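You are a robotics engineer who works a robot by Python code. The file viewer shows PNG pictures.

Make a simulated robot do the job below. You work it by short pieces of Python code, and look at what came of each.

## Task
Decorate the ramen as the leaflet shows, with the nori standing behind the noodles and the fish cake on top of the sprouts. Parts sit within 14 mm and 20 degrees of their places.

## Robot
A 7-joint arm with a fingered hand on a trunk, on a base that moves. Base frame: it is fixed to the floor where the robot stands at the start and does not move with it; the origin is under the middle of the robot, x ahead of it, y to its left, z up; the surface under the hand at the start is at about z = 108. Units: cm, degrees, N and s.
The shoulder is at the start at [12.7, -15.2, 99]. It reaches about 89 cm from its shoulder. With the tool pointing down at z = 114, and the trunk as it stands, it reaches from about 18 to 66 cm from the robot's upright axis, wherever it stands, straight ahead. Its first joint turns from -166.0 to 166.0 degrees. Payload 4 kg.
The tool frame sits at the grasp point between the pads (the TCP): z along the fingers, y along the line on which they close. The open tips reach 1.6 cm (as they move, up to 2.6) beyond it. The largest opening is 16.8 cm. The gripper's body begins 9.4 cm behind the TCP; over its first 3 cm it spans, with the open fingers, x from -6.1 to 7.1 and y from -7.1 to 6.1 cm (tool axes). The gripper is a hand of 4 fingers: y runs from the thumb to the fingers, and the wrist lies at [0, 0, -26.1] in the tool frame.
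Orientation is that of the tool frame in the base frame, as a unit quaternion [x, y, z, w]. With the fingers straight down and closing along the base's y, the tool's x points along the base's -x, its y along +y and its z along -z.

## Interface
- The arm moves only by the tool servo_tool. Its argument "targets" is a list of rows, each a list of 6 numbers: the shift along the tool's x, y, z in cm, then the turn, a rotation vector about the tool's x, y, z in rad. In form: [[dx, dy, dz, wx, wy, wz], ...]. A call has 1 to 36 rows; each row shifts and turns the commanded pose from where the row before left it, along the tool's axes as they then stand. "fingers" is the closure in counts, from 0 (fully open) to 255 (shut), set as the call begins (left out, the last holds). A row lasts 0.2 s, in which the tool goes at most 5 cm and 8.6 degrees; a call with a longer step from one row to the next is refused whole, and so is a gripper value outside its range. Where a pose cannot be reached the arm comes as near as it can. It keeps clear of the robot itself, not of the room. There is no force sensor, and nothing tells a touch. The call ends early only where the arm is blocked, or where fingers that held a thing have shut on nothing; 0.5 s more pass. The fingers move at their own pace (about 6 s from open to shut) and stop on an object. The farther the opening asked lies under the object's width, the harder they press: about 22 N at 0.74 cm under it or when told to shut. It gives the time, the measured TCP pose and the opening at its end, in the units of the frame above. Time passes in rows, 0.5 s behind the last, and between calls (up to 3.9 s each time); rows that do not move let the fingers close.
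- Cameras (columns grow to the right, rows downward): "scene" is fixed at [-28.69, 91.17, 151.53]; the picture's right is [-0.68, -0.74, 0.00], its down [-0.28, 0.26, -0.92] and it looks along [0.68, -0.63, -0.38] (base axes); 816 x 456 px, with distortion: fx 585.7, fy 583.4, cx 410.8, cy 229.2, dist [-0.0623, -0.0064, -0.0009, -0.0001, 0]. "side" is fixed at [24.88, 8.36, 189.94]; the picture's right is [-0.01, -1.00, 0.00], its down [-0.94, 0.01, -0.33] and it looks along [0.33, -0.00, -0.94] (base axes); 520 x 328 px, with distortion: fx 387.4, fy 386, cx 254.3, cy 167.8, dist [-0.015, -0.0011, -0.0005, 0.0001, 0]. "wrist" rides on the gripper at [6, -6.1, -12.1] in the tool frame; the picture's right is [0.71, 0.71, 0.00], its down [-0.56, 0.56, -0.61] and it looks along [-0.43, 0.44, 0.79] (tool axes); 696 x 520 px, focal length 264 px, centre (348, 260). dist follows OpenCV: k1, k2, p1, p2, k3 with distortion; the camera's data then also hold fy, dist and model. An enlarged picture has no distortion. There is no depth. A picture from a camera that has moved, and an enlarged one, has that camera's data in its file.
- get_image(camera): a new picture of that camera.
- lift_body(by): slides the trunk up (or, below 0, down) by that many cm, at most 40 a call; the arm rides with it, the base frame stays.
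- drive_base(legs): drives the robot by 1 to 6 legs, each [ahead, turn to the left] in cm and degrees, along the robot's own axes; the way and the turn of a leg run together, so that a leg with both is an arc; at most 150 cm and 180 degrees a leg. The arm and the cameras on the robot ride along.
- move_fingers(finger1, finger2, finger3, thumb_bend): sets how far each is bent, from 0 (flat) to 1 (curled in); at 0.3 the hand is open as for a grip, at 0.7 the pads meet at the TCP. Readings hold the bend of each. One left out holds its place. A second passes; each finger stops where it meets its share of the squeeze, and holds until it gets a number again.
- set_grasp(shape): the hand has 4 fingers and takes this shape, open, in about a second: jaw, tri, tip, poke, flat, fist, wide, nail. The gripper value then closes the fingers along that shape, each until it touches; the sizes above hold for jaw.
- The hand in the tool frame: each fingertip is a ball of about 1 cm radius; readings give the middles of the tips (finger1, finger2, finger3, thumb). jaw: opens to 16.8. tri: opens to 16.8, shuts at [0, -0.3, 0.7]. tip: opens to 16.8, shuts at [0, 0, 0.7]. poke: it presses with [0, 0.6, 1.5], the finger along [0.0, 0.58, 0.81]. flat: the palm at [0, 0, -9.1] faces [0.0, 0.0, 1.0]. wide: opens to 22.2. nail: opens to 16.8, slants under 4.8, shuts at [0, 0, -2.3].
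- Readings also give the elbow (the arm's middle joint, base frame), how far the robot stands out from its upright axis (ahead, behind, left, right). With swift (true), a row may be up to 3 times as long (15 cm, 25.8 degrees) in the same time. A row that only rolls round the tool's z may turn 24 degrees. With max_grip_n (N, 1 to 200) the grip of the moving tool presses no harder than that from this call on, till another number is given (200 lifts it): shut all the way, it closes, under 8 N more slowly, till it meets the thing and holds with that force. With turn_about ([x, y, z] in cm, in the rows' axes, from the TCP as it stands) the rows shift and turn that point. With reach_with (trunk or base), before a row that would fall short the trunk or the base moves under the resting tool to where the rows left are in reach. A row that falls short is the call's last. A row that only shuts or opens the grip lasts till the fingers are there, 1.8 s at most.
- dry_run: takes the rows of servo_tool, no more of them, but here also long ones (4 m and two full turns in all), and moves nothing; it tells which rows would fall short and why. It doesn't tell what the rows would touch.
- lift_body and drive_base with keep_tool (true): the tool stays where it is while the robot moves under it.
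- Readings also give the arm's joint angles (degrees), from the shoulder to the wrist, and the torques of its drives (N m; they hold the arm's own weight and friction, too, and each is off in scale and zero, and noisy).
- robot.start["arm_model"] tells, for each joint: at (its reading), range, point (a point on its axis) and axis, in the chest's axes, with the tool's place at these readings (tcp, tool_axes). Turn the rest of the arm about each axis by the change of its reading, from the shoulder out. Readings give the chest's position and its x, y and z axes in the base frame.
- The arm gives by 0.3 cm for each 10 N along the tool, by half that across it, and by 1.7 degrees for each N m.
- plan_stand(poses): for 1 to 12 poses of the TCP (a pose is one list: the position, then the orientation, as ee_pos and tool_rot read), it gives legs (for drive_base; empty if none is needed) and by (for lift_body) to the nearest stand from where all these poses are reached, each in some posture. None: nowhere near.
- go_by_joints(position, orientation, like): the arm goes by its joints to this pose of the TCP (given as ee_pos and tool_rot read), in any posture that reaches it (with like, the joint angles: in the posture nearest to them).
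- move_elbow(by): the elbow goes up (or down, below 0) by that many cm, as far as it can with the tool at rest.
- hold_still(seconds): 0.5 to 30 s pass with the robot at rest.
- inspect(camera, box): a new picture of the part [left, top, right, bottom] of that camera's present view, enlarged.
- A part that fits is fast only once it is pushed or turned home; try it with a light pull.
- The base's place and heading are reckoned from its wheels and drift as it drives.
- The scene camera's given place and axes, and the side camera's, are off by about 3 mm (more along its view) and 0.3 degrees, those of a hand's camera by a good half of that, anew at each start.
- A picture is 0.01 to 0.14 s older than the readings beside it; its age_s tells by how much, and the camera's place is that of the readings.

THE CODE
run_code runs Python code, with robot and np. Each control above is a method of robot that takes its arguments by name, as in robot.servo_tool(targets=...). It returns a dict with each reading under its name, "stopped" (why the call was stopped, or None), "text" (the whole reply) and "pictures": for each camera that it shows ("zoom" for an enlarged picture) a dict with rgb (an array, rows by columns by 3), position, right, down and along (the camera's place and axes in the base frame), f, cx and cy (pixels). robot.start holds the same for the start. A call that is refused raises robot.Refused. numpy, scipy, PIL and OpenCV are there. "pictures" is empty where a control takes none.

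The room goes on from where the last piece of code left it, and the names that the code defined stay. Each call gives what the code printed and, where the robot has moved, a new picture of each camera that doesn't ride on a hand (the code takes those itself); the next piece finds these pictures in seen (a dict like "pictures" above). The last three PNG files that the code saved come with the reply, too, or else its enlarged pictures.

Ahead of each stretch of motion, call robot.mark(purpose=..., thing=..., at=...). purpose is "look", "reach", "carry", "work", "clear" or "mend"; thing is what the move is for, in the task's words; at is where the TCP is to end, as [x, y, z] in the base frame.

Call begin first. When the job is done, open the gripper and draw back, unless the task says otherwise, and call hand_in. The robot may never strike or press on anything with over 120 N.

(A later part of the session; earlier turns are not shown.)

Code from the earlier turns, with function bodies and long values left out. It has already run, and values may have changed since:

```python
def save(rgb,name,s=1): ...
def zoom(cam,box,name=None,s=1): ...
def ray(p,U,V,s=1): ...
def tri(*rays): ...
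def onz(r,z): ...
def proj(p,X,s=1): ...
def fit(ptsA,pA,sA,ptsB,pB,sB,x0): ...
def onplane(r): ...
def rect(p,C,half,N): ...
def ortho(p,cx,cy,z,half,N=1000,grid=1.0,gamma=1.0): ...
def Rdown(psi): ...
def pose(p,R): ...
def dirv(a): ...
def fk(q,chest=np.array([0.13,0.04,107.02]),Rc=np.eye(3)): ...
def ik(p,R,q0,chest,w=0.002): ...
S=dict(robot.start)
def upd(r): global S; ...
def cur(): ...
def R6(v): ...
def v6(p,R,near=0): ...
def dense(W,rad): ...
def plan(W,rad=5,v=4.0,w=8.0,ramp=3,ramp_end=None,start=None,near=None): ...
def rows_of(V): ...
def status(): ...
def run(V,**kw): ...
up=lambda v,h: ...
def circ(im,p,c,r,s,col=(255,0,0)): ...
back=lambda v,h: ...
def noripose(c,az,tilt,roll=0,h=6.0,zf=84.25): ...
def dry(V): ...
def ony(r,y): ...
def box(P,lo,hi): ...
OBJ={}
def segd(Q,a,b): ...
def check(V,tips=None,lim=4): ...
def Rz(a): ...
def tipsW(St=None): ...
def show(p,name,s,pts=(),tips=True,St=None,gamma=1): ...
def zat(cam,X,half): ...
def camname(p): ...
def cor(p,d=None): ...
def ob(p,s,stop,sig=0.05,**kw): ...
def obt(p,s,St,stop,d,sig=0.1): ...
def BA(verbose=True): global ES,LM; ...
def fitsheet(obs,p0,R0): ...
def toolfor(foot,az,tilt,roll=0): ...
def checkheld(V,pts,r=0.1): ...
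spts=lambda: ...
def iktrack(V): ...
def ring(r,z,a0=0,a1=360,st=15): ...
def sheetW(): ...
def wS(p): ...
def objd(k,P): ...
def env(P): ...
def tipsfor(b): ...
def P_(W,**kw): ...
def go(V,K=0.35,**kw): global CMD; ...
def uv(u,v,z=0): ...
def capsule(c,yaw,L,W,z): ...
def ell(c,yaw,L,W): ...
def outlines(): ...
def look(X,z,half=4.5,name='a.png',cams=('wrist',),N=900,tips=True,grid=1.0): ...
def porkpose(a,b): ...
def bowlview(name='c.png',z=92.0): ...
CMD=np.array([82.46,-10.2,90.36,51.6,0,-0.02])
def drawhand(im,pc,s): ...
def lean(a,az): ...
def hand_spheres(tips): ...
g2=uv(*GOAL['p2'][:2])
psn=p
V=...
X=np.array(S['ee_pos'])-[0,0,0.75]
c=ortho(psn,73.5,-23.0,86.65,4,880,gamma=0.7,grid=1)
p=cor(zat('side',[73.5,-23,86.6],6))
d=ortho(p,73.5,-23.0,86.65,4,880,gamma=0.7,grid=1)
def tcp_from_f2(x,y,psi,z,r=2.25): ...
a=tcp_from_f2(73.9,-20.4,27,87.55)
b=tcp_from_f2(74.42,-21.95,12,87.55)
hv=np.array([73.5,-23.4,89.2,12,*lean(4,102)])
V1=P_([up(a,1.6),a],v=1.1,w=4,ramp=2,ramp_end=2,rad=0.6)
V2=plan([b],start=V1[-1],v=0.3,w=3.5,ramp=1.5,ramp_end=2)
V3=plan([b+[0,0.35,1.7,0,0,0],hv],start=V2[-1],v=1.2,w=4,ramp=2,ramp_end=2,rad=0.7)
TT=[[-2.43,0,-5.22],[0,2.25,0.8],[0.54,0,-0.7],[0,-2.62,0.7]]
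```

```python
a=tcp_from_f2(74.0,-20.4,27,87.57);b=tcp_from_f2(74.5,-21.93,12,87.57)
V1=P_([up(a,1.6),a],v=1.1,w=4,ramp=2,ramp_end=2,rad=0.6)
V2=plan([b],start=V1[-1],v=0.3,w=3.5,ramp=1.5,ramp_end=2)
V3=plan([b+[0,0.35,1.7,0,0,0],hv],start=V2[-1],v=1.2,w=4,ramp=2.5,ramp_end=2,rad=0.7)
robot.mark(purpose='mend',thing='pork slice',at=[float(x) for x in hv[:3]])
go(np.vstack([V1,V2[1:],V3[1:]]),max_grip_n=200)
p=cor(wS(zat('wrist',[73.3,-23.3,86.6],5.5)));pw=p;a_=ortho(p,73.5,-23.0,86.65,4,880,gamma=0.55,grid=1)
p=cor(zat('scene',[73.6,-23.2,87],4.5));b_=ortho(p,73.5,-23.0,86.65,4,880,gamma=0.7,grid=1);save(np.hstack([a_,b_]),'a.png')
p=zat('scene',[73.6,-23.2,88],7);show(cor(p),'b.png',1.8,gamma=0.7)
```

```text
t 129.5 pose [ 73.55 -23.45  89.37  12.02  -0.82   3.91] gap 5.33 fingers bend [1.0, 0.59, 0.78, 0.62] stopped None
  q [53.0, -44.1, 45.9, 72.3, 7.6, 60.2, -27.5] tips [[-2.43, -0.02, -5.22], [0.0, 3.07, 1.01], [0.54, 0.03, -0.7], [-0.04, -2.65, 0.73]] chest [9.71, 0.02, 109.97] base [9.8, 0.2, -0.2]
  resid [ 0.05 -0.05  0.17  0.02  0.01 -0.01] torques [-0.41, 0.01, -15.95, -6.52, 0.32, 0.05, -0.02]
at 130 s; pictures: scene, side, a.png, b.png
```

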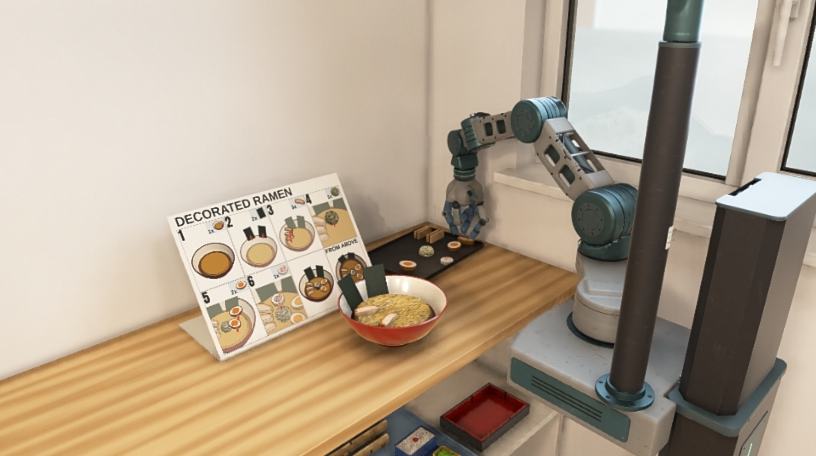

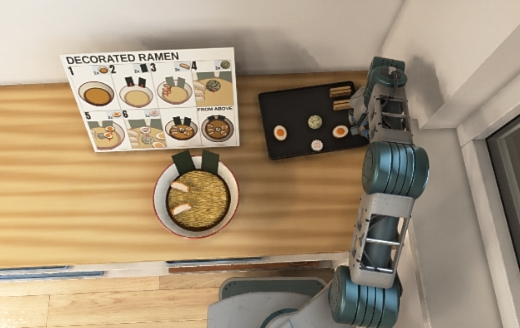

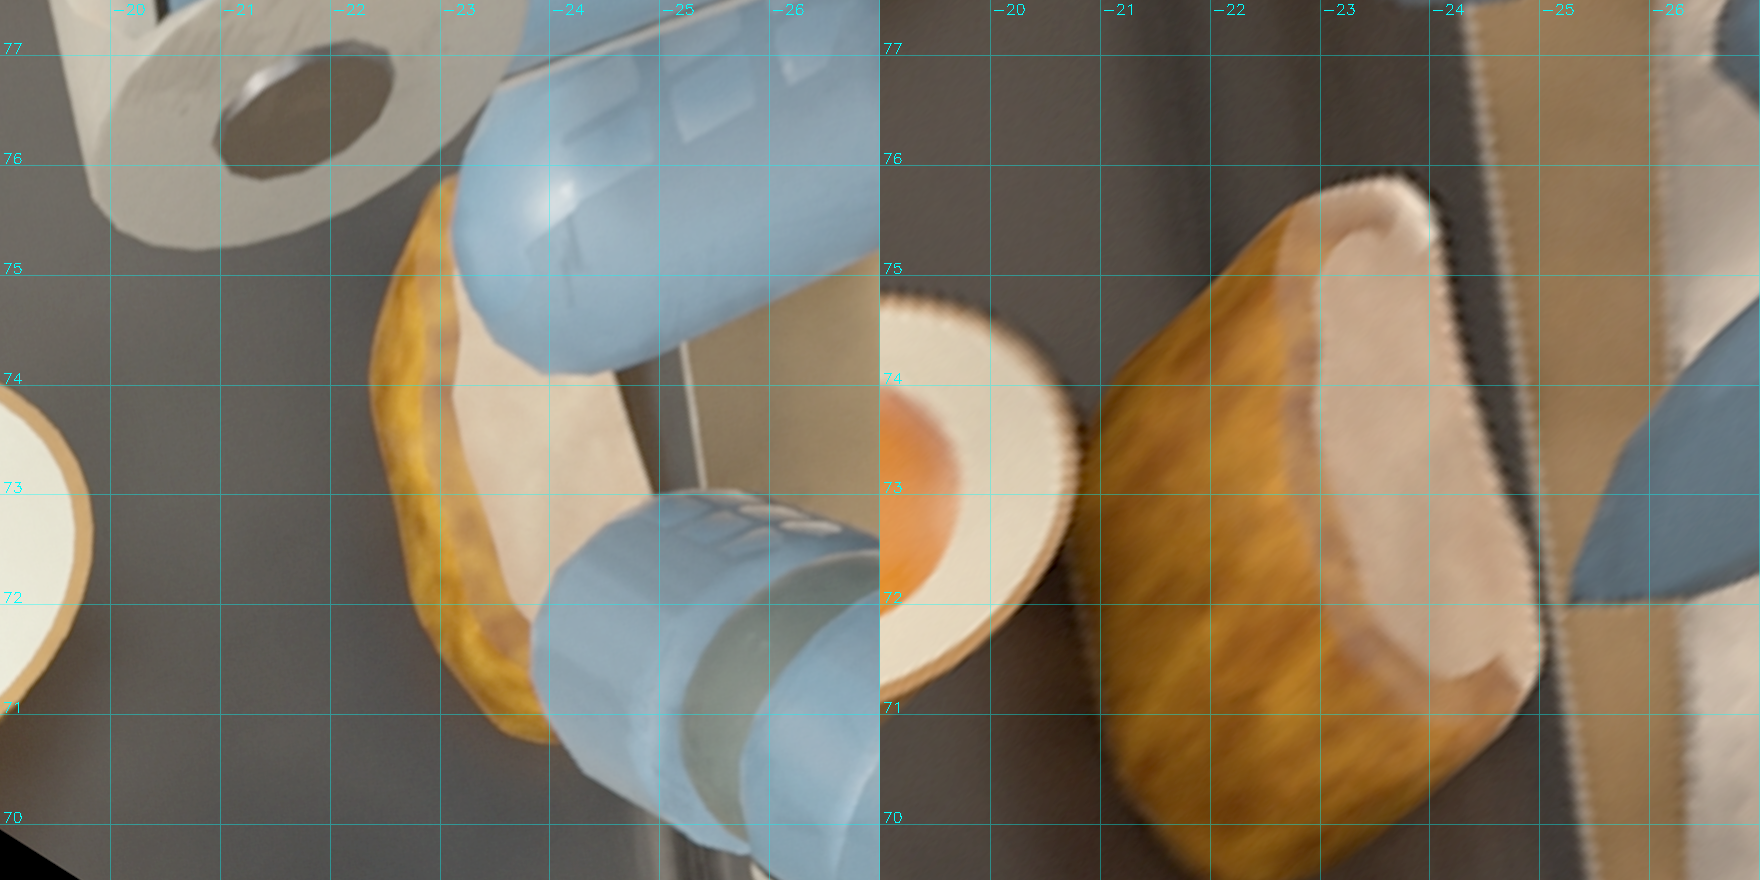

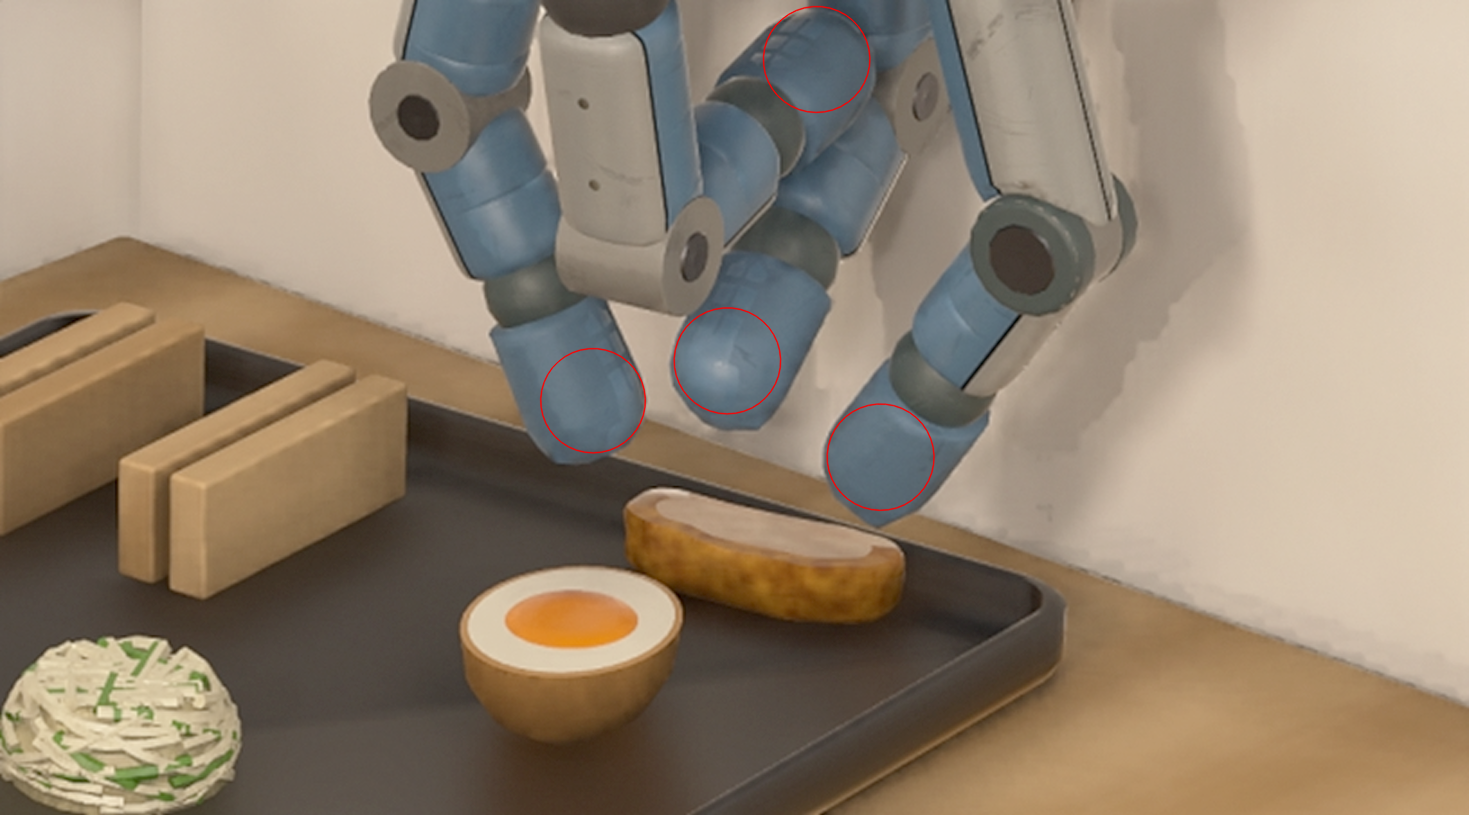

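```python
CMD[2]=89.23
gC=np.array([73.3,-23.77,87.40,11.5,*lean(4,101.5)])
robot.mark(purpose='mend',thing='pork slice',at=[float(x) for x in gC[:3]])
OBJ['pC']=(np.array([73.27,-23.7,86.1]),Rz(104.5),np.array([0.85,2.5,0.55]))
upd(robot.move_fingers(finger2=0.563,thumb_bend=0.565));status()
V=P_([gC+[0,0.03,0.9,0,0,0],gC],v=0.7,ramp=2,ramp_end=3,rad=0.5);check(V,lim=2)
go(V,max_grip_n=8)
p=zat('scene',[73.6,-23.2,88],7);show(cor(p),'b.png',1.8,gamma=0.7)
ps=look([73.4,-23.2,86.65],86.65,half=5.5,cams=('wrist',),name='a.png',N=850)
```

```text
t 130.6 pose [ 73.53 -23.45  89.36  12.02  -0.82   3.91] gap 5.93 fingers bend [1.0, 0.56, 0.78, 0.56] stopped None
  q [53.0, -44.1, 45.8, 72.4, 7.6, 60.1, -27.5] tips [[-2.43, -0.02, -5.22], [-0.04, 3.9, 0.68], [0.54, 0.03, -0.7], [-0.03, -3.93, 0.7]] chest [9.7, 0.02, 109.97] base [9.8, 0.2, -0.2]
clear: {'wall': (1.02, 6, 27), 'table': (0.18, 6, 33), 'holdN': (1.47, 6, 13), 'pC': (0.44, 6, 11), 'eR': (1.9, 6, 5)} rows 6
t 132.1 pose [ 73.35 -23.84  87.35  11.53  -0.87   3.82] gap 5.93 fingers bend [1.0, 0.56, 0.78, 0.56] stopped None
  q [53.2, -43.9, 47.6, 73.0, 7.1, 57.7, -26.9] tips [[-2.43, -0.02, -5.22], [-0.04, 3.9, 0.68], [0.54, 0.03, -0.7], [-0.03, -3.93, 0.7]] chest [9.7, 0.02, 109.97] base [9.8, 0.2, -0.2]
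  resid [ 0.05 -0.07 -0.05  0.03 -0.08 -0.1 ] torques [-0.81, 0.22, -15.84, -6.63, 0.15, 0.09, 0.0]
at 132 s; pictures: scene, side, b.png, a.png
```

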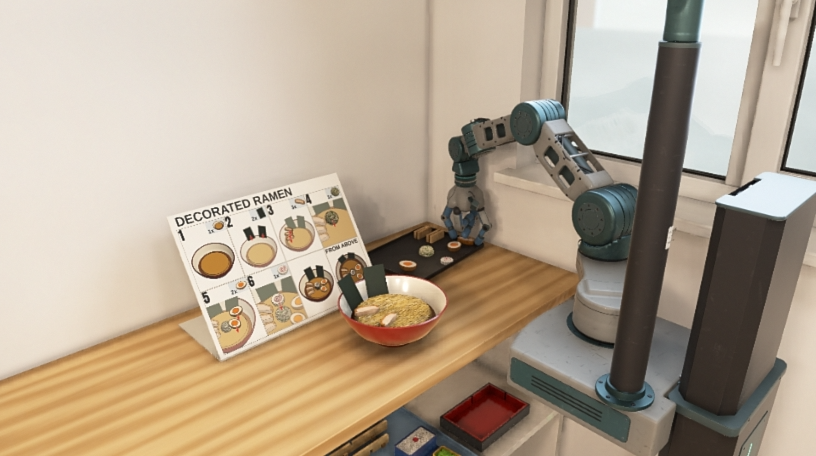

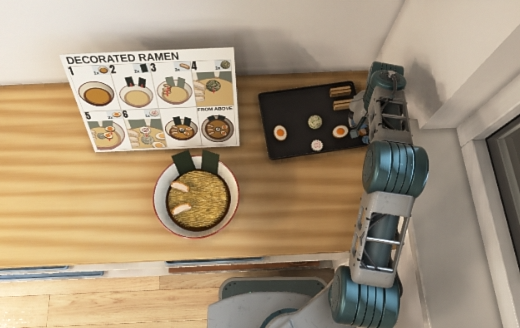

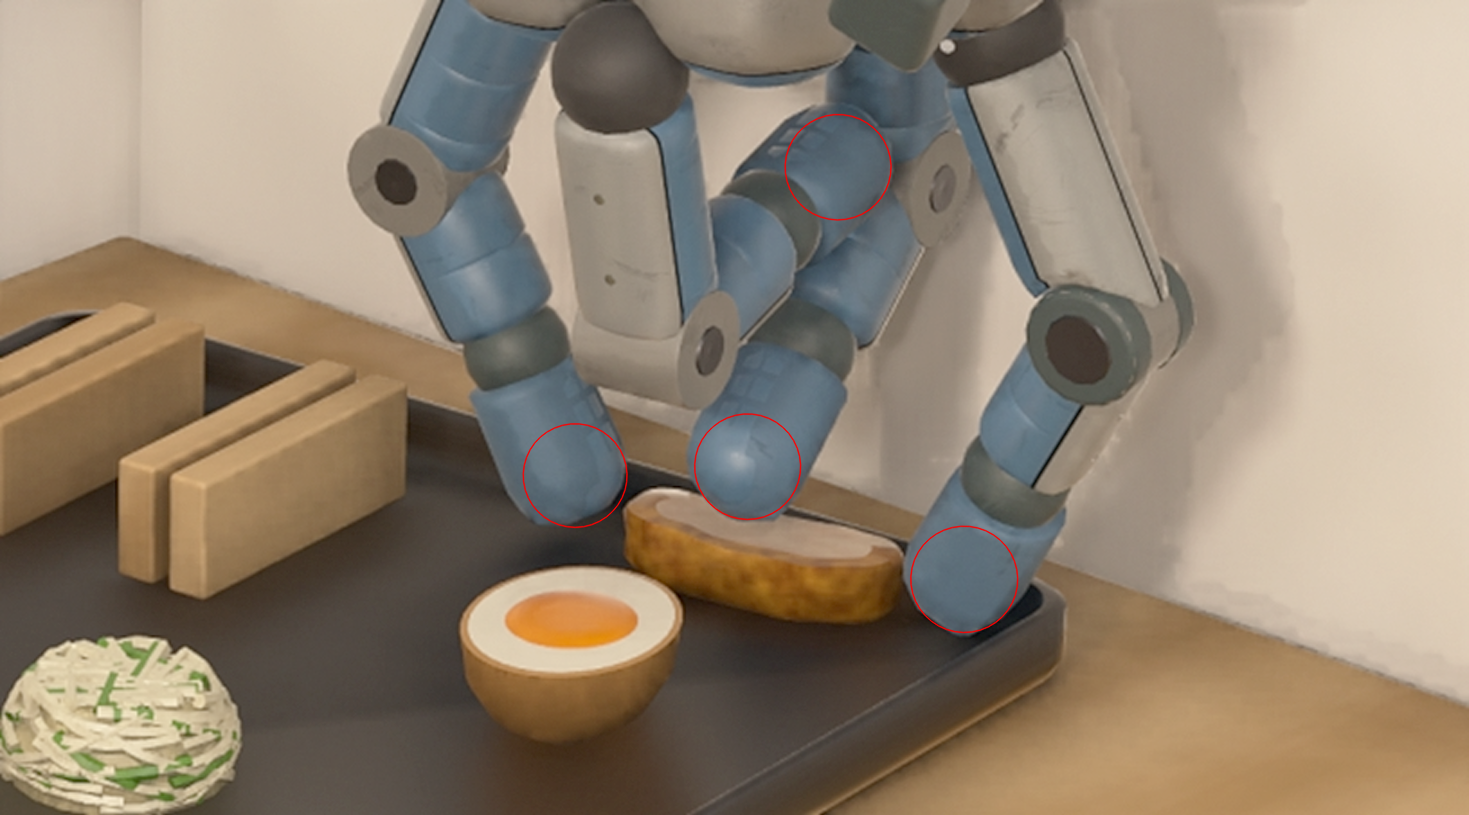

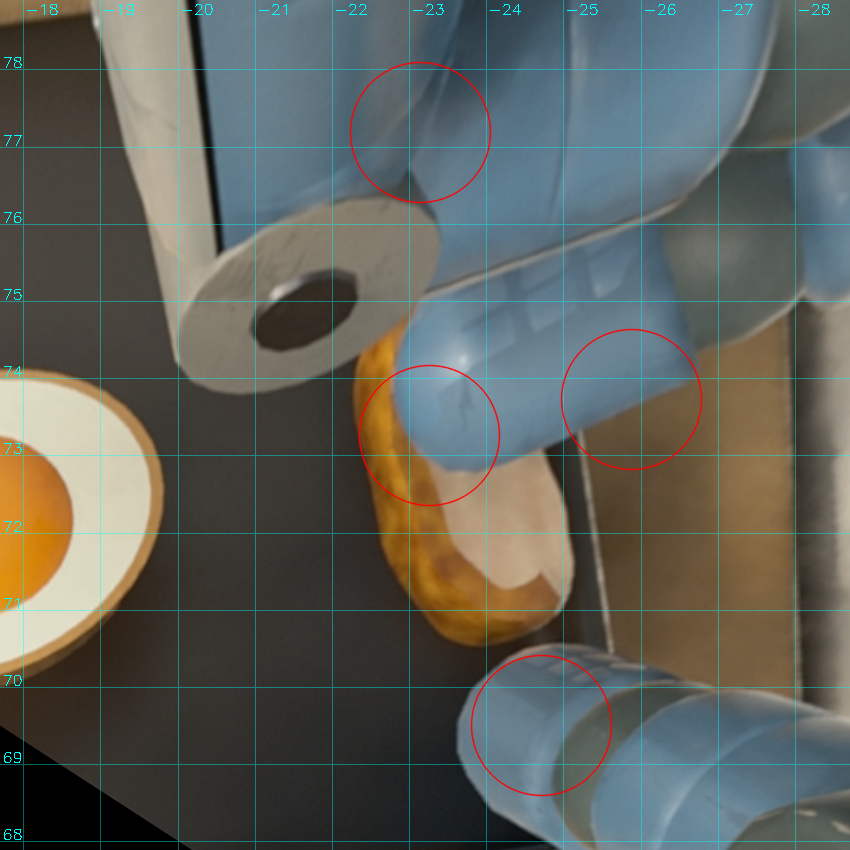

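```python
upd(robot.move_fingers(finger2=0.602,thumb_bend=0.593));status();print(S['joint torques'])
p=zat('scene',[73.6,-23.2,88],7);show(cor(p),'b.png',1.8,gamma=0.7)
ps=look([73.4,-23.2,86.65],86.65,half=5.5,cams=('wrist',),name='a.png',N=850)
```

```text
t 133.4 pose [ 73.35 -23.83  87.36  11.53  -0.87   3.82] gap 5.66 fingers bend [1.0, 0.59, 0.78, 0.59] stopped None
  q [53.2, -43.9, 47.6, 73.1, 7.1, 57.7, -26.9] tips [[-2.43, -0.02, -5.22], [0.01, 3.2, 0.69], [0.54, 0.03, -0.7], [-0.09, -3.33, 0.73]] chest [9.7, 0.02, 109.96] base [9.8, 0.2, -0.2]
[-0.28, -0.06, -15.82, -6.49, 0.21, -0.02, 0.0]
at 133 s; pictures: scene, side, b.png, a.png
```

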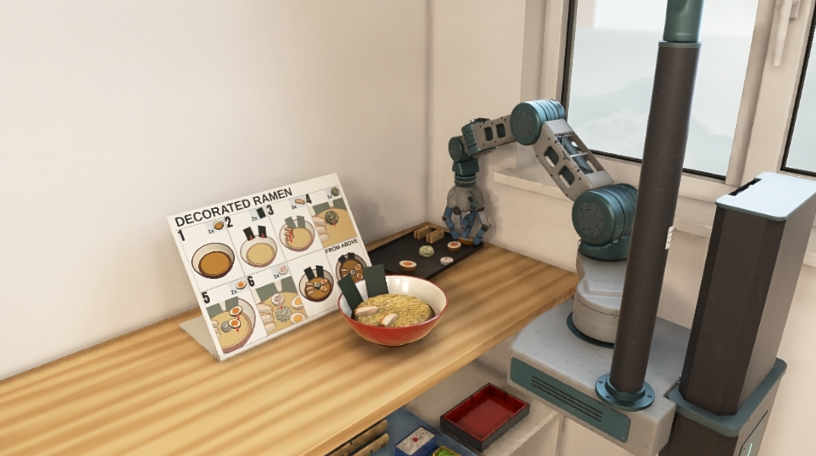

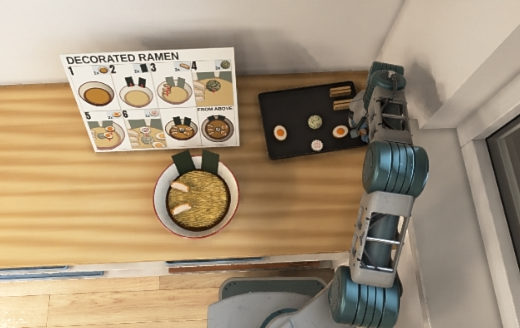

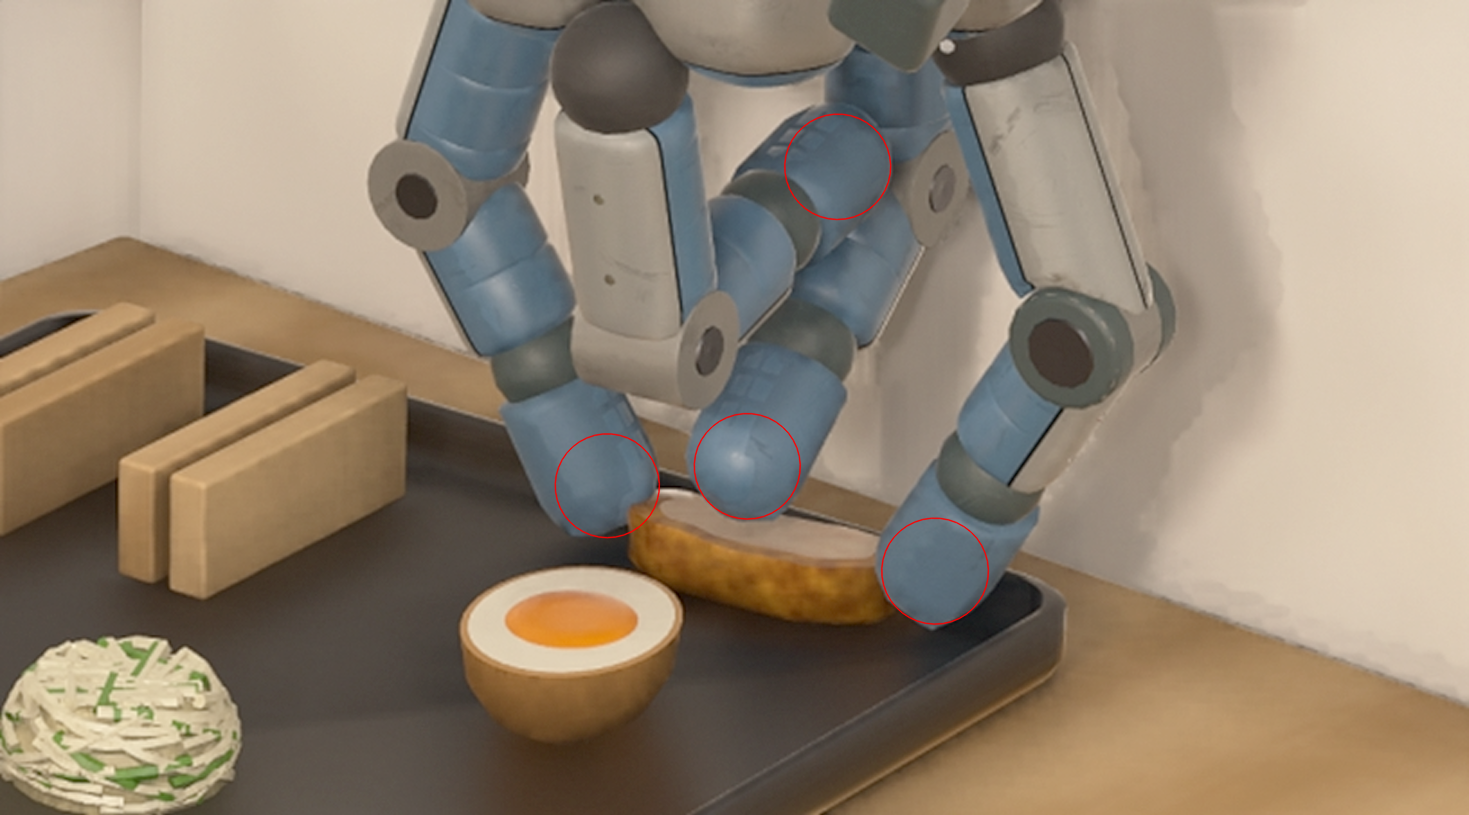

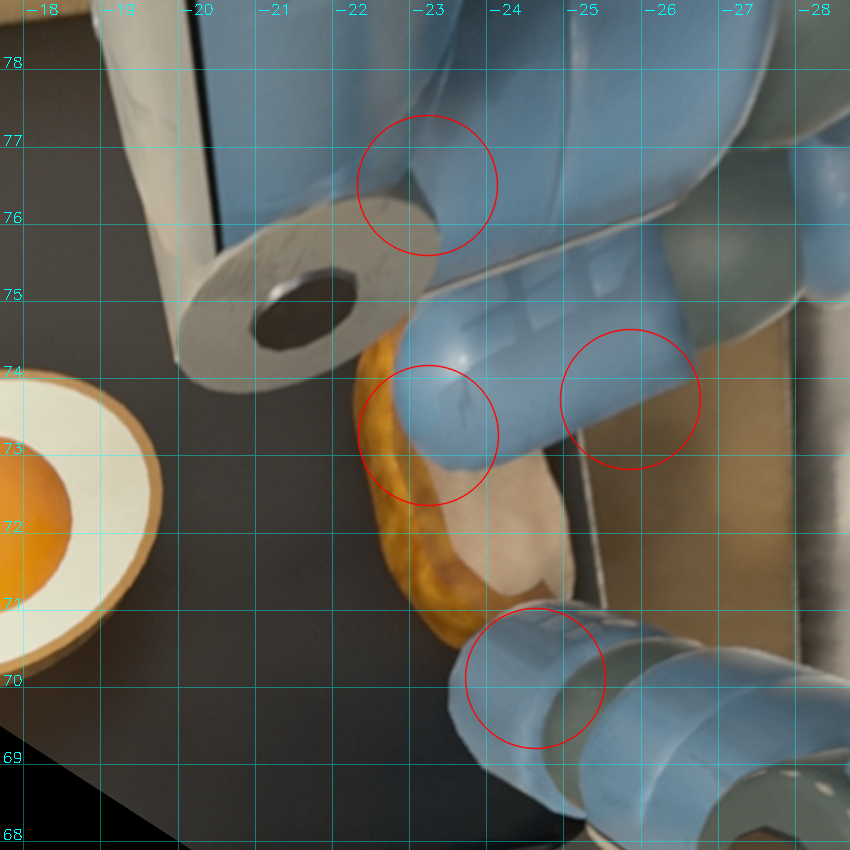

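```python
robot.mark(purpose='carry',thing='pork slice',at=[float(g2[0]),float(g2[1]),92.85])
V=np.array([CMD+[0,dy,dz,0,0,0] for dy,dz in ((0,0),(0.02,0.04),(0.06,0.12),(0.13,0.28),(0.25,0.52),(0.4,0.85),(0.55,1.15))]);go(V)
p=zat('scene',[73.6,-23.2,88],7);show(cor(p),'b.png',1.8,gamma=0.7)
X=np.array(S['ee_pos'])-[0,0,0.75]
ps=look(X,X[2],half=5.5,cams=('wrist',),name='a.png',N=850)
```

```text
t 134.9 pose [ 73.31 -23.16  88.59  11.53  -0.89   3.98] gap 5.55 fingers bend [1.0, 0.59, 0.78, 0.58] stopped None
  q [53.0, -44.3, 46.0, 73.6, 7.4, 58.7, -26.6] tips [[-2.43, -0.02, -5.22], [0.01, 3.2, 0.69], [0.54, 0.03, -0.7], [0.01, -3.19, 0.64]] chest [9.69, 0.02, 109.97] base [9.8, 0.2, -0.2]
  resid [-0.01  0.08  0.06  0.02 -0.07  0.1 ] torques [-0.8, 0.14, -15.62, -6.51, 0.3, 0.13, 0.0]
at 135 s; pictures: scene, side, b.png, a.png
```

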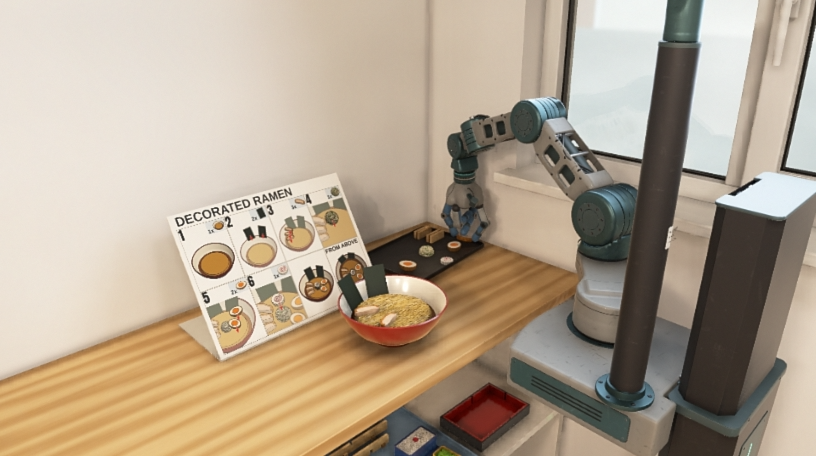

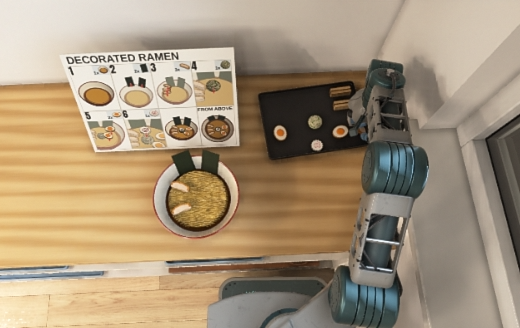

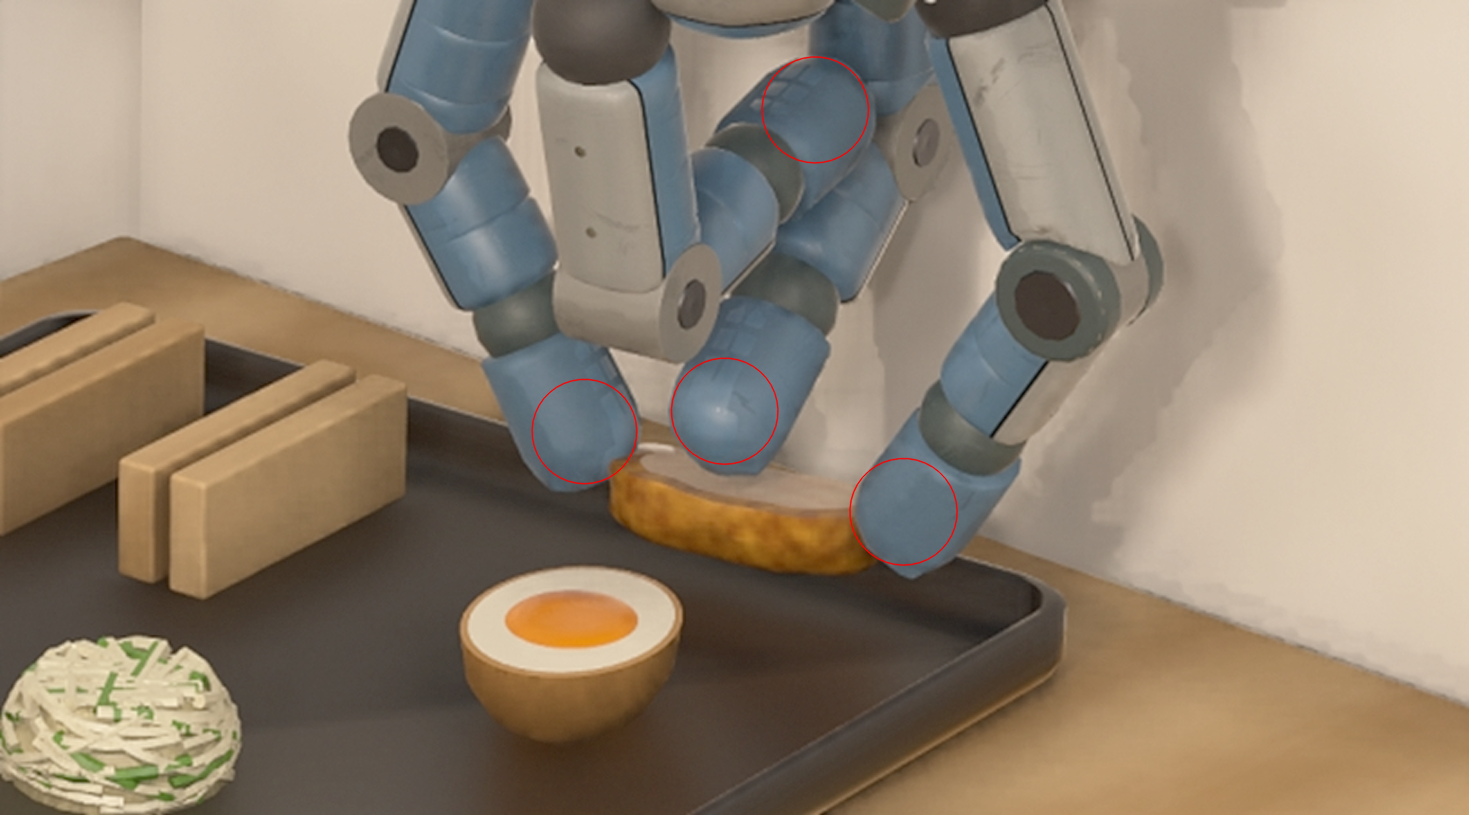

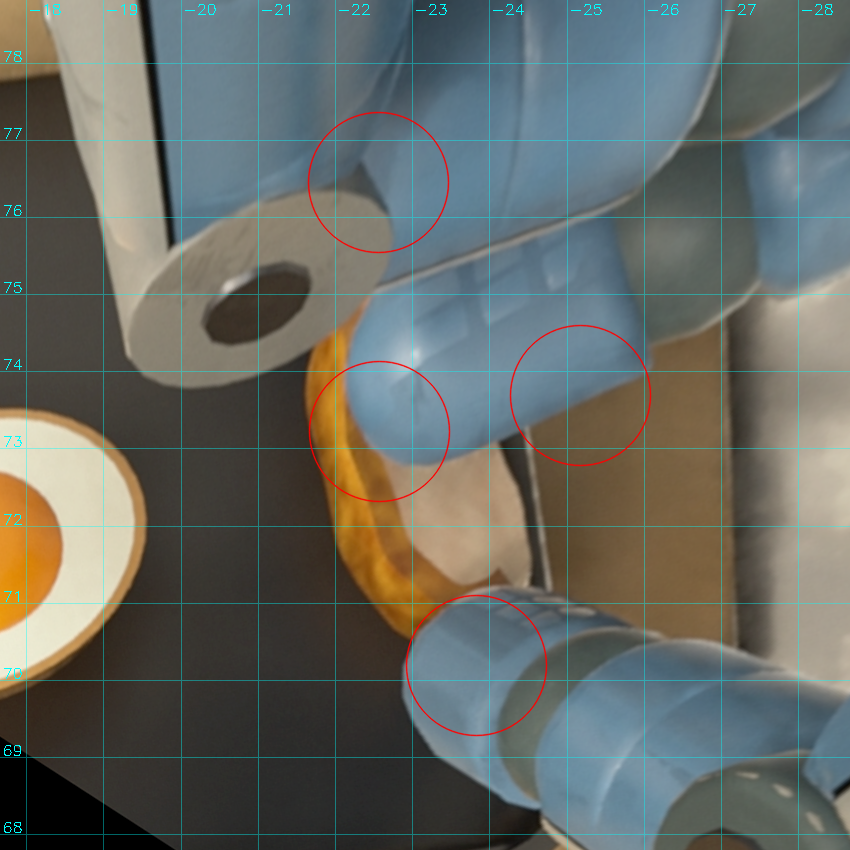

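```python
OBJ.pop('pC',None)
TO=[[-2.43,0,-5.22],[0,3.8,0.7],[0.54,0,-0.7],[0,-3.5,0.7]]
for dy in (0,-0.2,-0.4):
  for ln in (0,4):
    v=np.array([g2[0]-0.12,g2[1]+dy,92.8,-91.8,*lean(ln,-125)]);print(dy,ln);check(v,tips=TO,lim=2.5)
vP2=np.array([g2[0]-0.15,g2[1]-0.35,92.8,-91.8,0,0])
V=P_([np.array([72.5,-20.5,92,9,-0.6,3]),np.array([62,-3,98,-30,0,0]),np.array([52,15,98.5,-72,0,0]),vP2+[0,-0.8,5.2,0,0,0],up(vP2,2.0)],w=6.5,v=3.2,rad=5,ramp=4,ramp_end=4)
check(V);checkheld(V,[[x,y,1.85] for x in(-1,1) for y in (-2.6,0,2.6)]);iktrack(V);print(dry(np.vstack([V,vP2])))
```

```text
0 0
clear: {'bowl': (0.06, 0, 35), 'noodles': (0.23, 0, 11), 'p3': (0.15, 0, 11), 'p1': (1.01, 0, 11)} rows 0
0 4
clear: {'bowl': (0.25, 0, 35), 'noodles': (0.01, 0, 11), 'p3': (0.14, 0, 11), 'p1': (0.95, 0, 11)} rows 0
-0.2 0
clear: {'bowl': (0.23, 0, 35), 'noodles': (0.23, 0, 11), 'p3': (0.31, 0, 11), 'p1': (1.14, 0, 11)} rows 0
-0.2 4
clear: {'bowl': (0.43, 0, 35), 'noodles': (0.01, 0, 11), 'p3': (0.28, 0, 11), 'p1': (1.08, 0, 11)} rows 0
-0.4 0
clear: {'bowl': (0.41, 0, 35), 'noodles': (0.23, 0, 11), 'p3': (0.47, 0, 11), 'p1': (1.17, 0, 22)} rows 0
-0.4 4
clear: {'bowl': (0.61, 0, 35), 'noodles': (0.01, 0, 11), 'p3': (0.45, 0, 11), 'p1': (1.19, 0, 22)} rows 0
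clear: {'wall': (1.57, 0, 27), 'sill': (3.69, 3, 43), 'table': (1.35, 0, 11), 'bowl': (1.71, 23, 34), 'noodles': (2.24, 23, 11), 'holdN': (2.42, 0, 13), 'eR': (2.56, 2, 22), 'p3': (1.34, 23, 11), 'p1': (1.83, 23, 11)} rows 23
held clear {'table': (0.99, 0), 'bowl': (2.64, 23), 'noodles': (1.95, 23), 'eR': (1.58, 2), 'p3': (0.85, 23), 'p1': (1.07, 23)}
[ 53. -45.  45.  74.   7.  59. -26.] 0.0
[ 54. -50.  37.  81.   5.  61. -12.] 0.0
[ 54. -59.  25.  94.   3.  61.  16.] 0.0
[ 51. -67.  15. 104.   0.  61.  46.] 0.0
[ 45. -75.   9. 110.  -0.  61.  79.] 0.0
[ 38. -82.   8. 111.  -0.  61. 113.] 0.0
[ 27. -82.  14. 104.  -0.  62. 140.] 0.0
[ 22. -81.  21. 101.  -0.  58. 151.] 0.0
[ 22. -81.  21. 101.  -0.  58. 151.] 0.0
every row is in reach
at 135 s; pictures: scene, side
```

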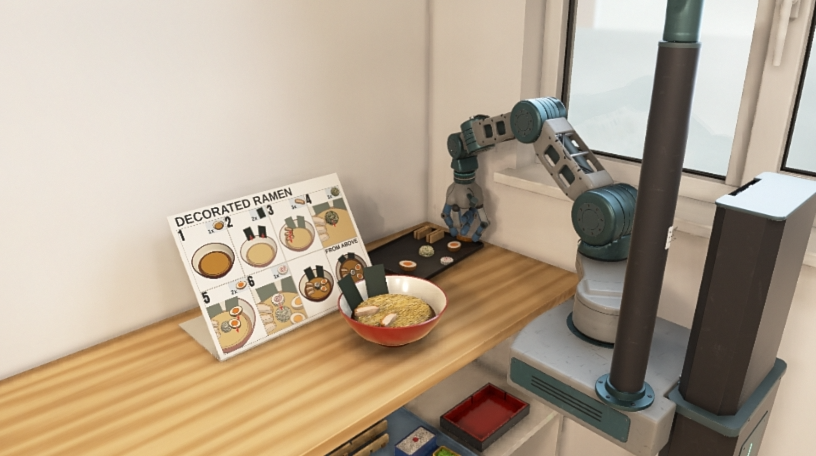

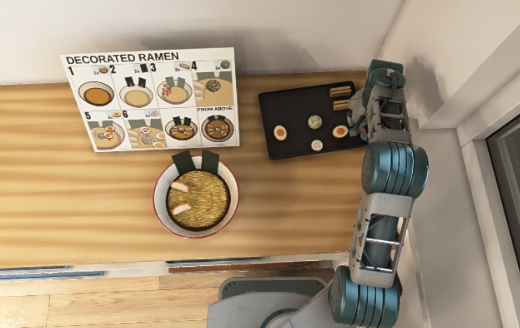

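```python
vP2=np.array([51.12,g2[1]-0.35,92.8,-91.8,0,0])
robot.mark(purpose='carry',thing='pork slice',at=[float(x) for x in vP2[:3]])
V=P_([np.array([72.5,-20.5,92,9,-0.6,3]),np.array([62,-3,98,-30,0,0]),np.array([52,15,98.5,-72,0,0]),vP2+[0,-0.8,5.2,0,0,0],up(vP2,1.7)],w=6.5,v=3.2,rad=5,ramp=4,ramp_end=4)
go(V)
X=np.array(S['ee_pos'])-[0,0,0.75]
ps=look(X,X[2],half=6,cams=('wrist','side'),name='a.png',N=850)
p=zat('scene',[52,26,94],9);show(cor(p),'b.png',1.8)
```

```text
t 139.8 pose [ 51.08  27.51  94.42 -91.72  -0.23   0.12] gap 5.55 fingers bend [1.0, 0.59, 0.79, 0.58] stopped None
  q [21.8, -81.2, 21.7, 100.9, 0.4, 57.5, 150.8] tips [[-2.43, -0.02, -5.22], [0.01, 3.2, 0.69], [0.54, 0.03, -0.7], [0.01, -3.19, 0.64]] chest [9.68, 0.1, 109.92] base [9.8, 0.2, -0.2]
  resid [-0.04  0.1  -0.08  0.08 -0.23  0.12] torques [0.41, -0.56, -12.11, -6.29, -0.02, -0.07, -0.02]
at 140 s; pictures: scene, side, a.png, b.png
```

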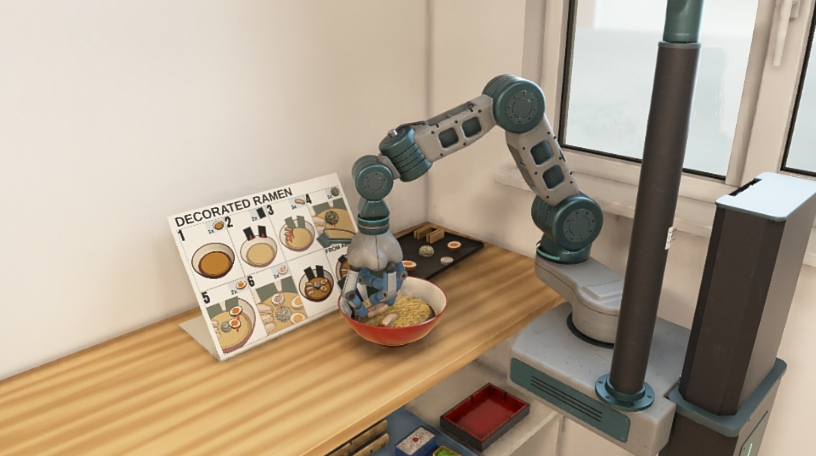

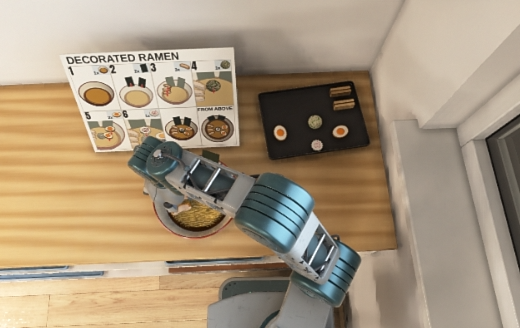

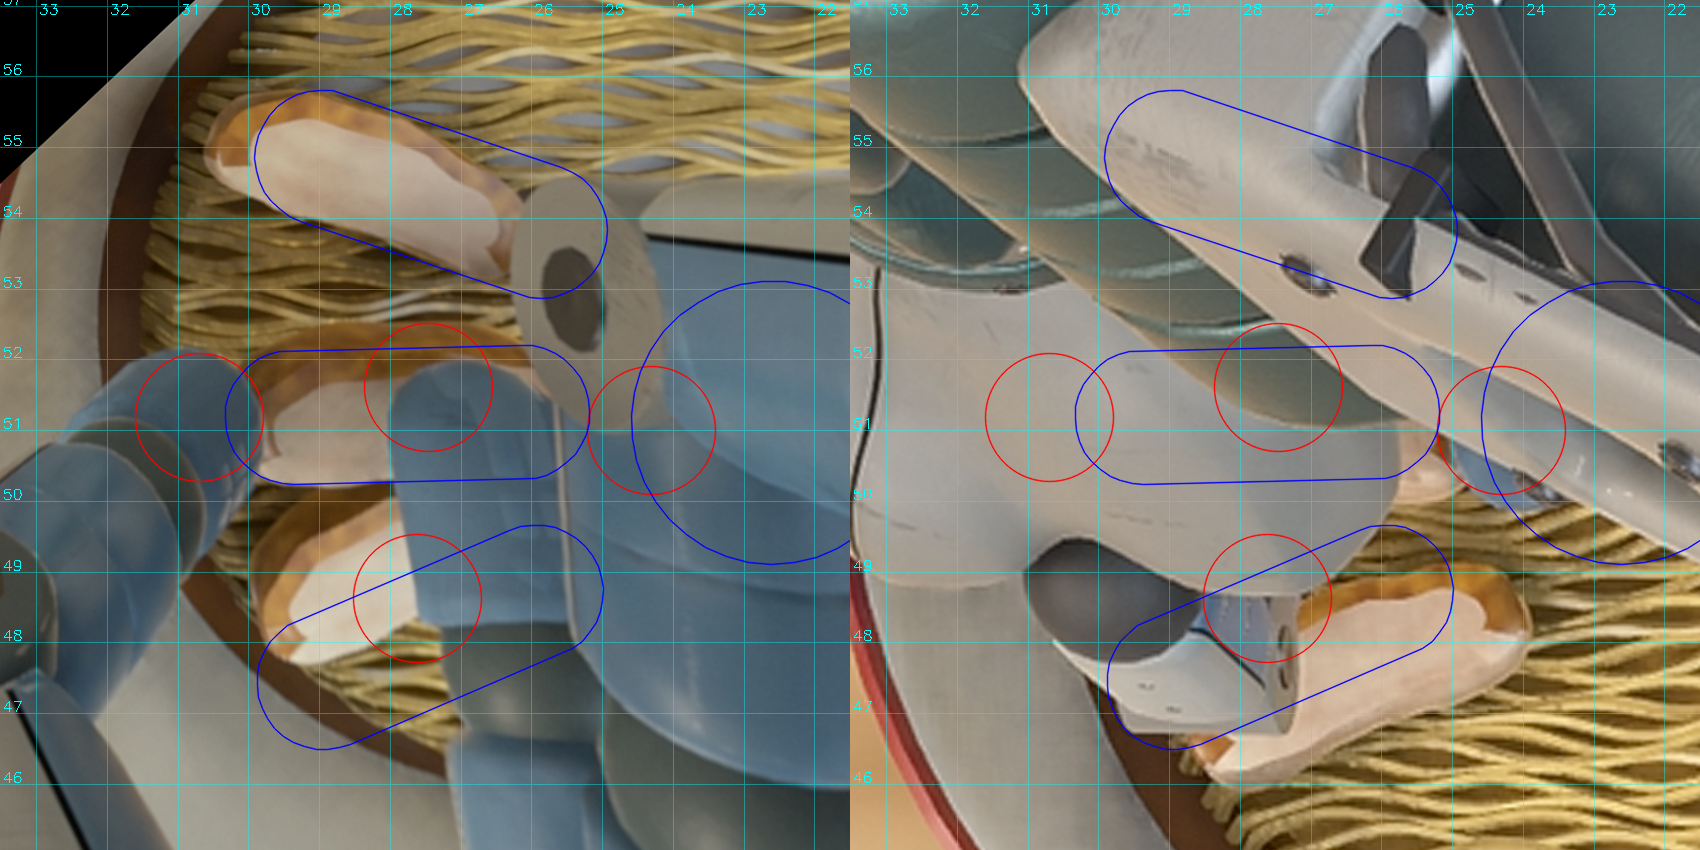

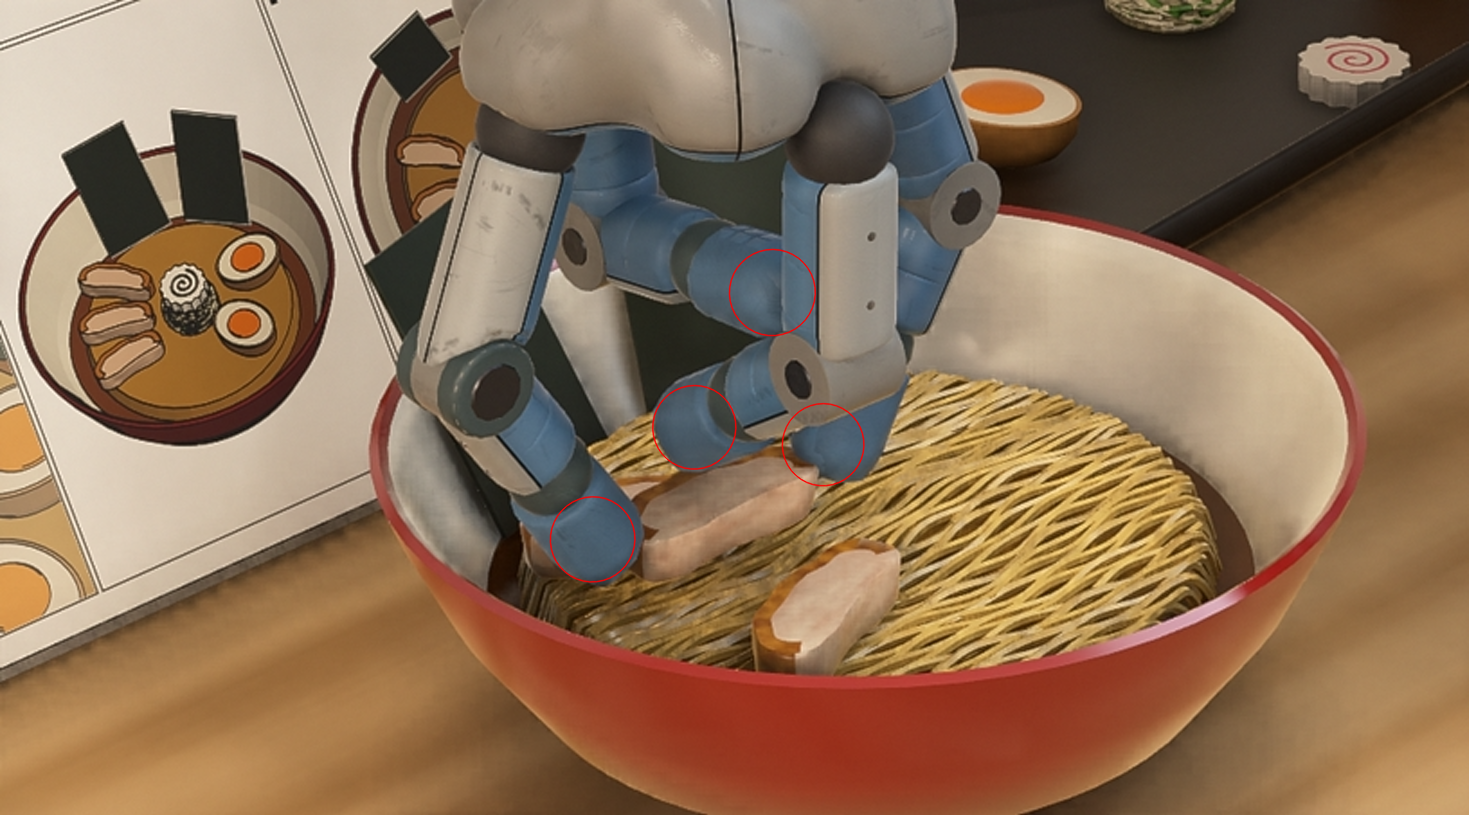

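```python
vP2=np.array([51.15,27.38,92.8,-91.8,0,0])
V=P_([vP2],v=0.6,ramp=2,ramp_end=3);check(V,lim=1.5);go(V)
p=zat('scene',[52,26,94],9);show(cor(p),'b.png',1.8)
X=np.array(S['ee_pos'])-[0,0,0.75]
ps=look(X,X[2],half=6,cams=('wrist','side'),name='a.png',N=850)
p=cor(zat('side',[72,-9,86.6],13));save(ortho(p,72,-9,86.6,12,1440,gamma=0.7,grid=1),'c.png')
```

```text
clear: {'bowl': (0.56, 6, 36), 'noodles': (0.24, 6, 11), 'p3': (0.05, 6, 11), 'p1': (0.82, 6, 11)} rows 6
t 141.1 pose [ 51.19  27.17  93.01 -91.72  -0.23   0.12] gap 5.55 fingers bend [1.0, 0.59, 0.79, 0.58] stopped None
  q [22.1, -81.4, 23.2, 102.0, 0.4, 54.8, 150.6] tips [[-2.43, -0.02, -5.22], [0.01, 3.2, 0.69], [0.54, 0.03, -0.7], [-0.02, -3.27, 0.58]] chest [9.68, 0.08, 109.93] base [9.8, 0.2, -0.2]
  resid [ 0.04 -0.21  0.21  0.08 -0.23  0.12] torques [-0.69, -0.36, -11.12, -5.36, -0.04, 0.11, 0.0]
at 141 s; pictures: scene, side, b.png, a.png, c.png
```

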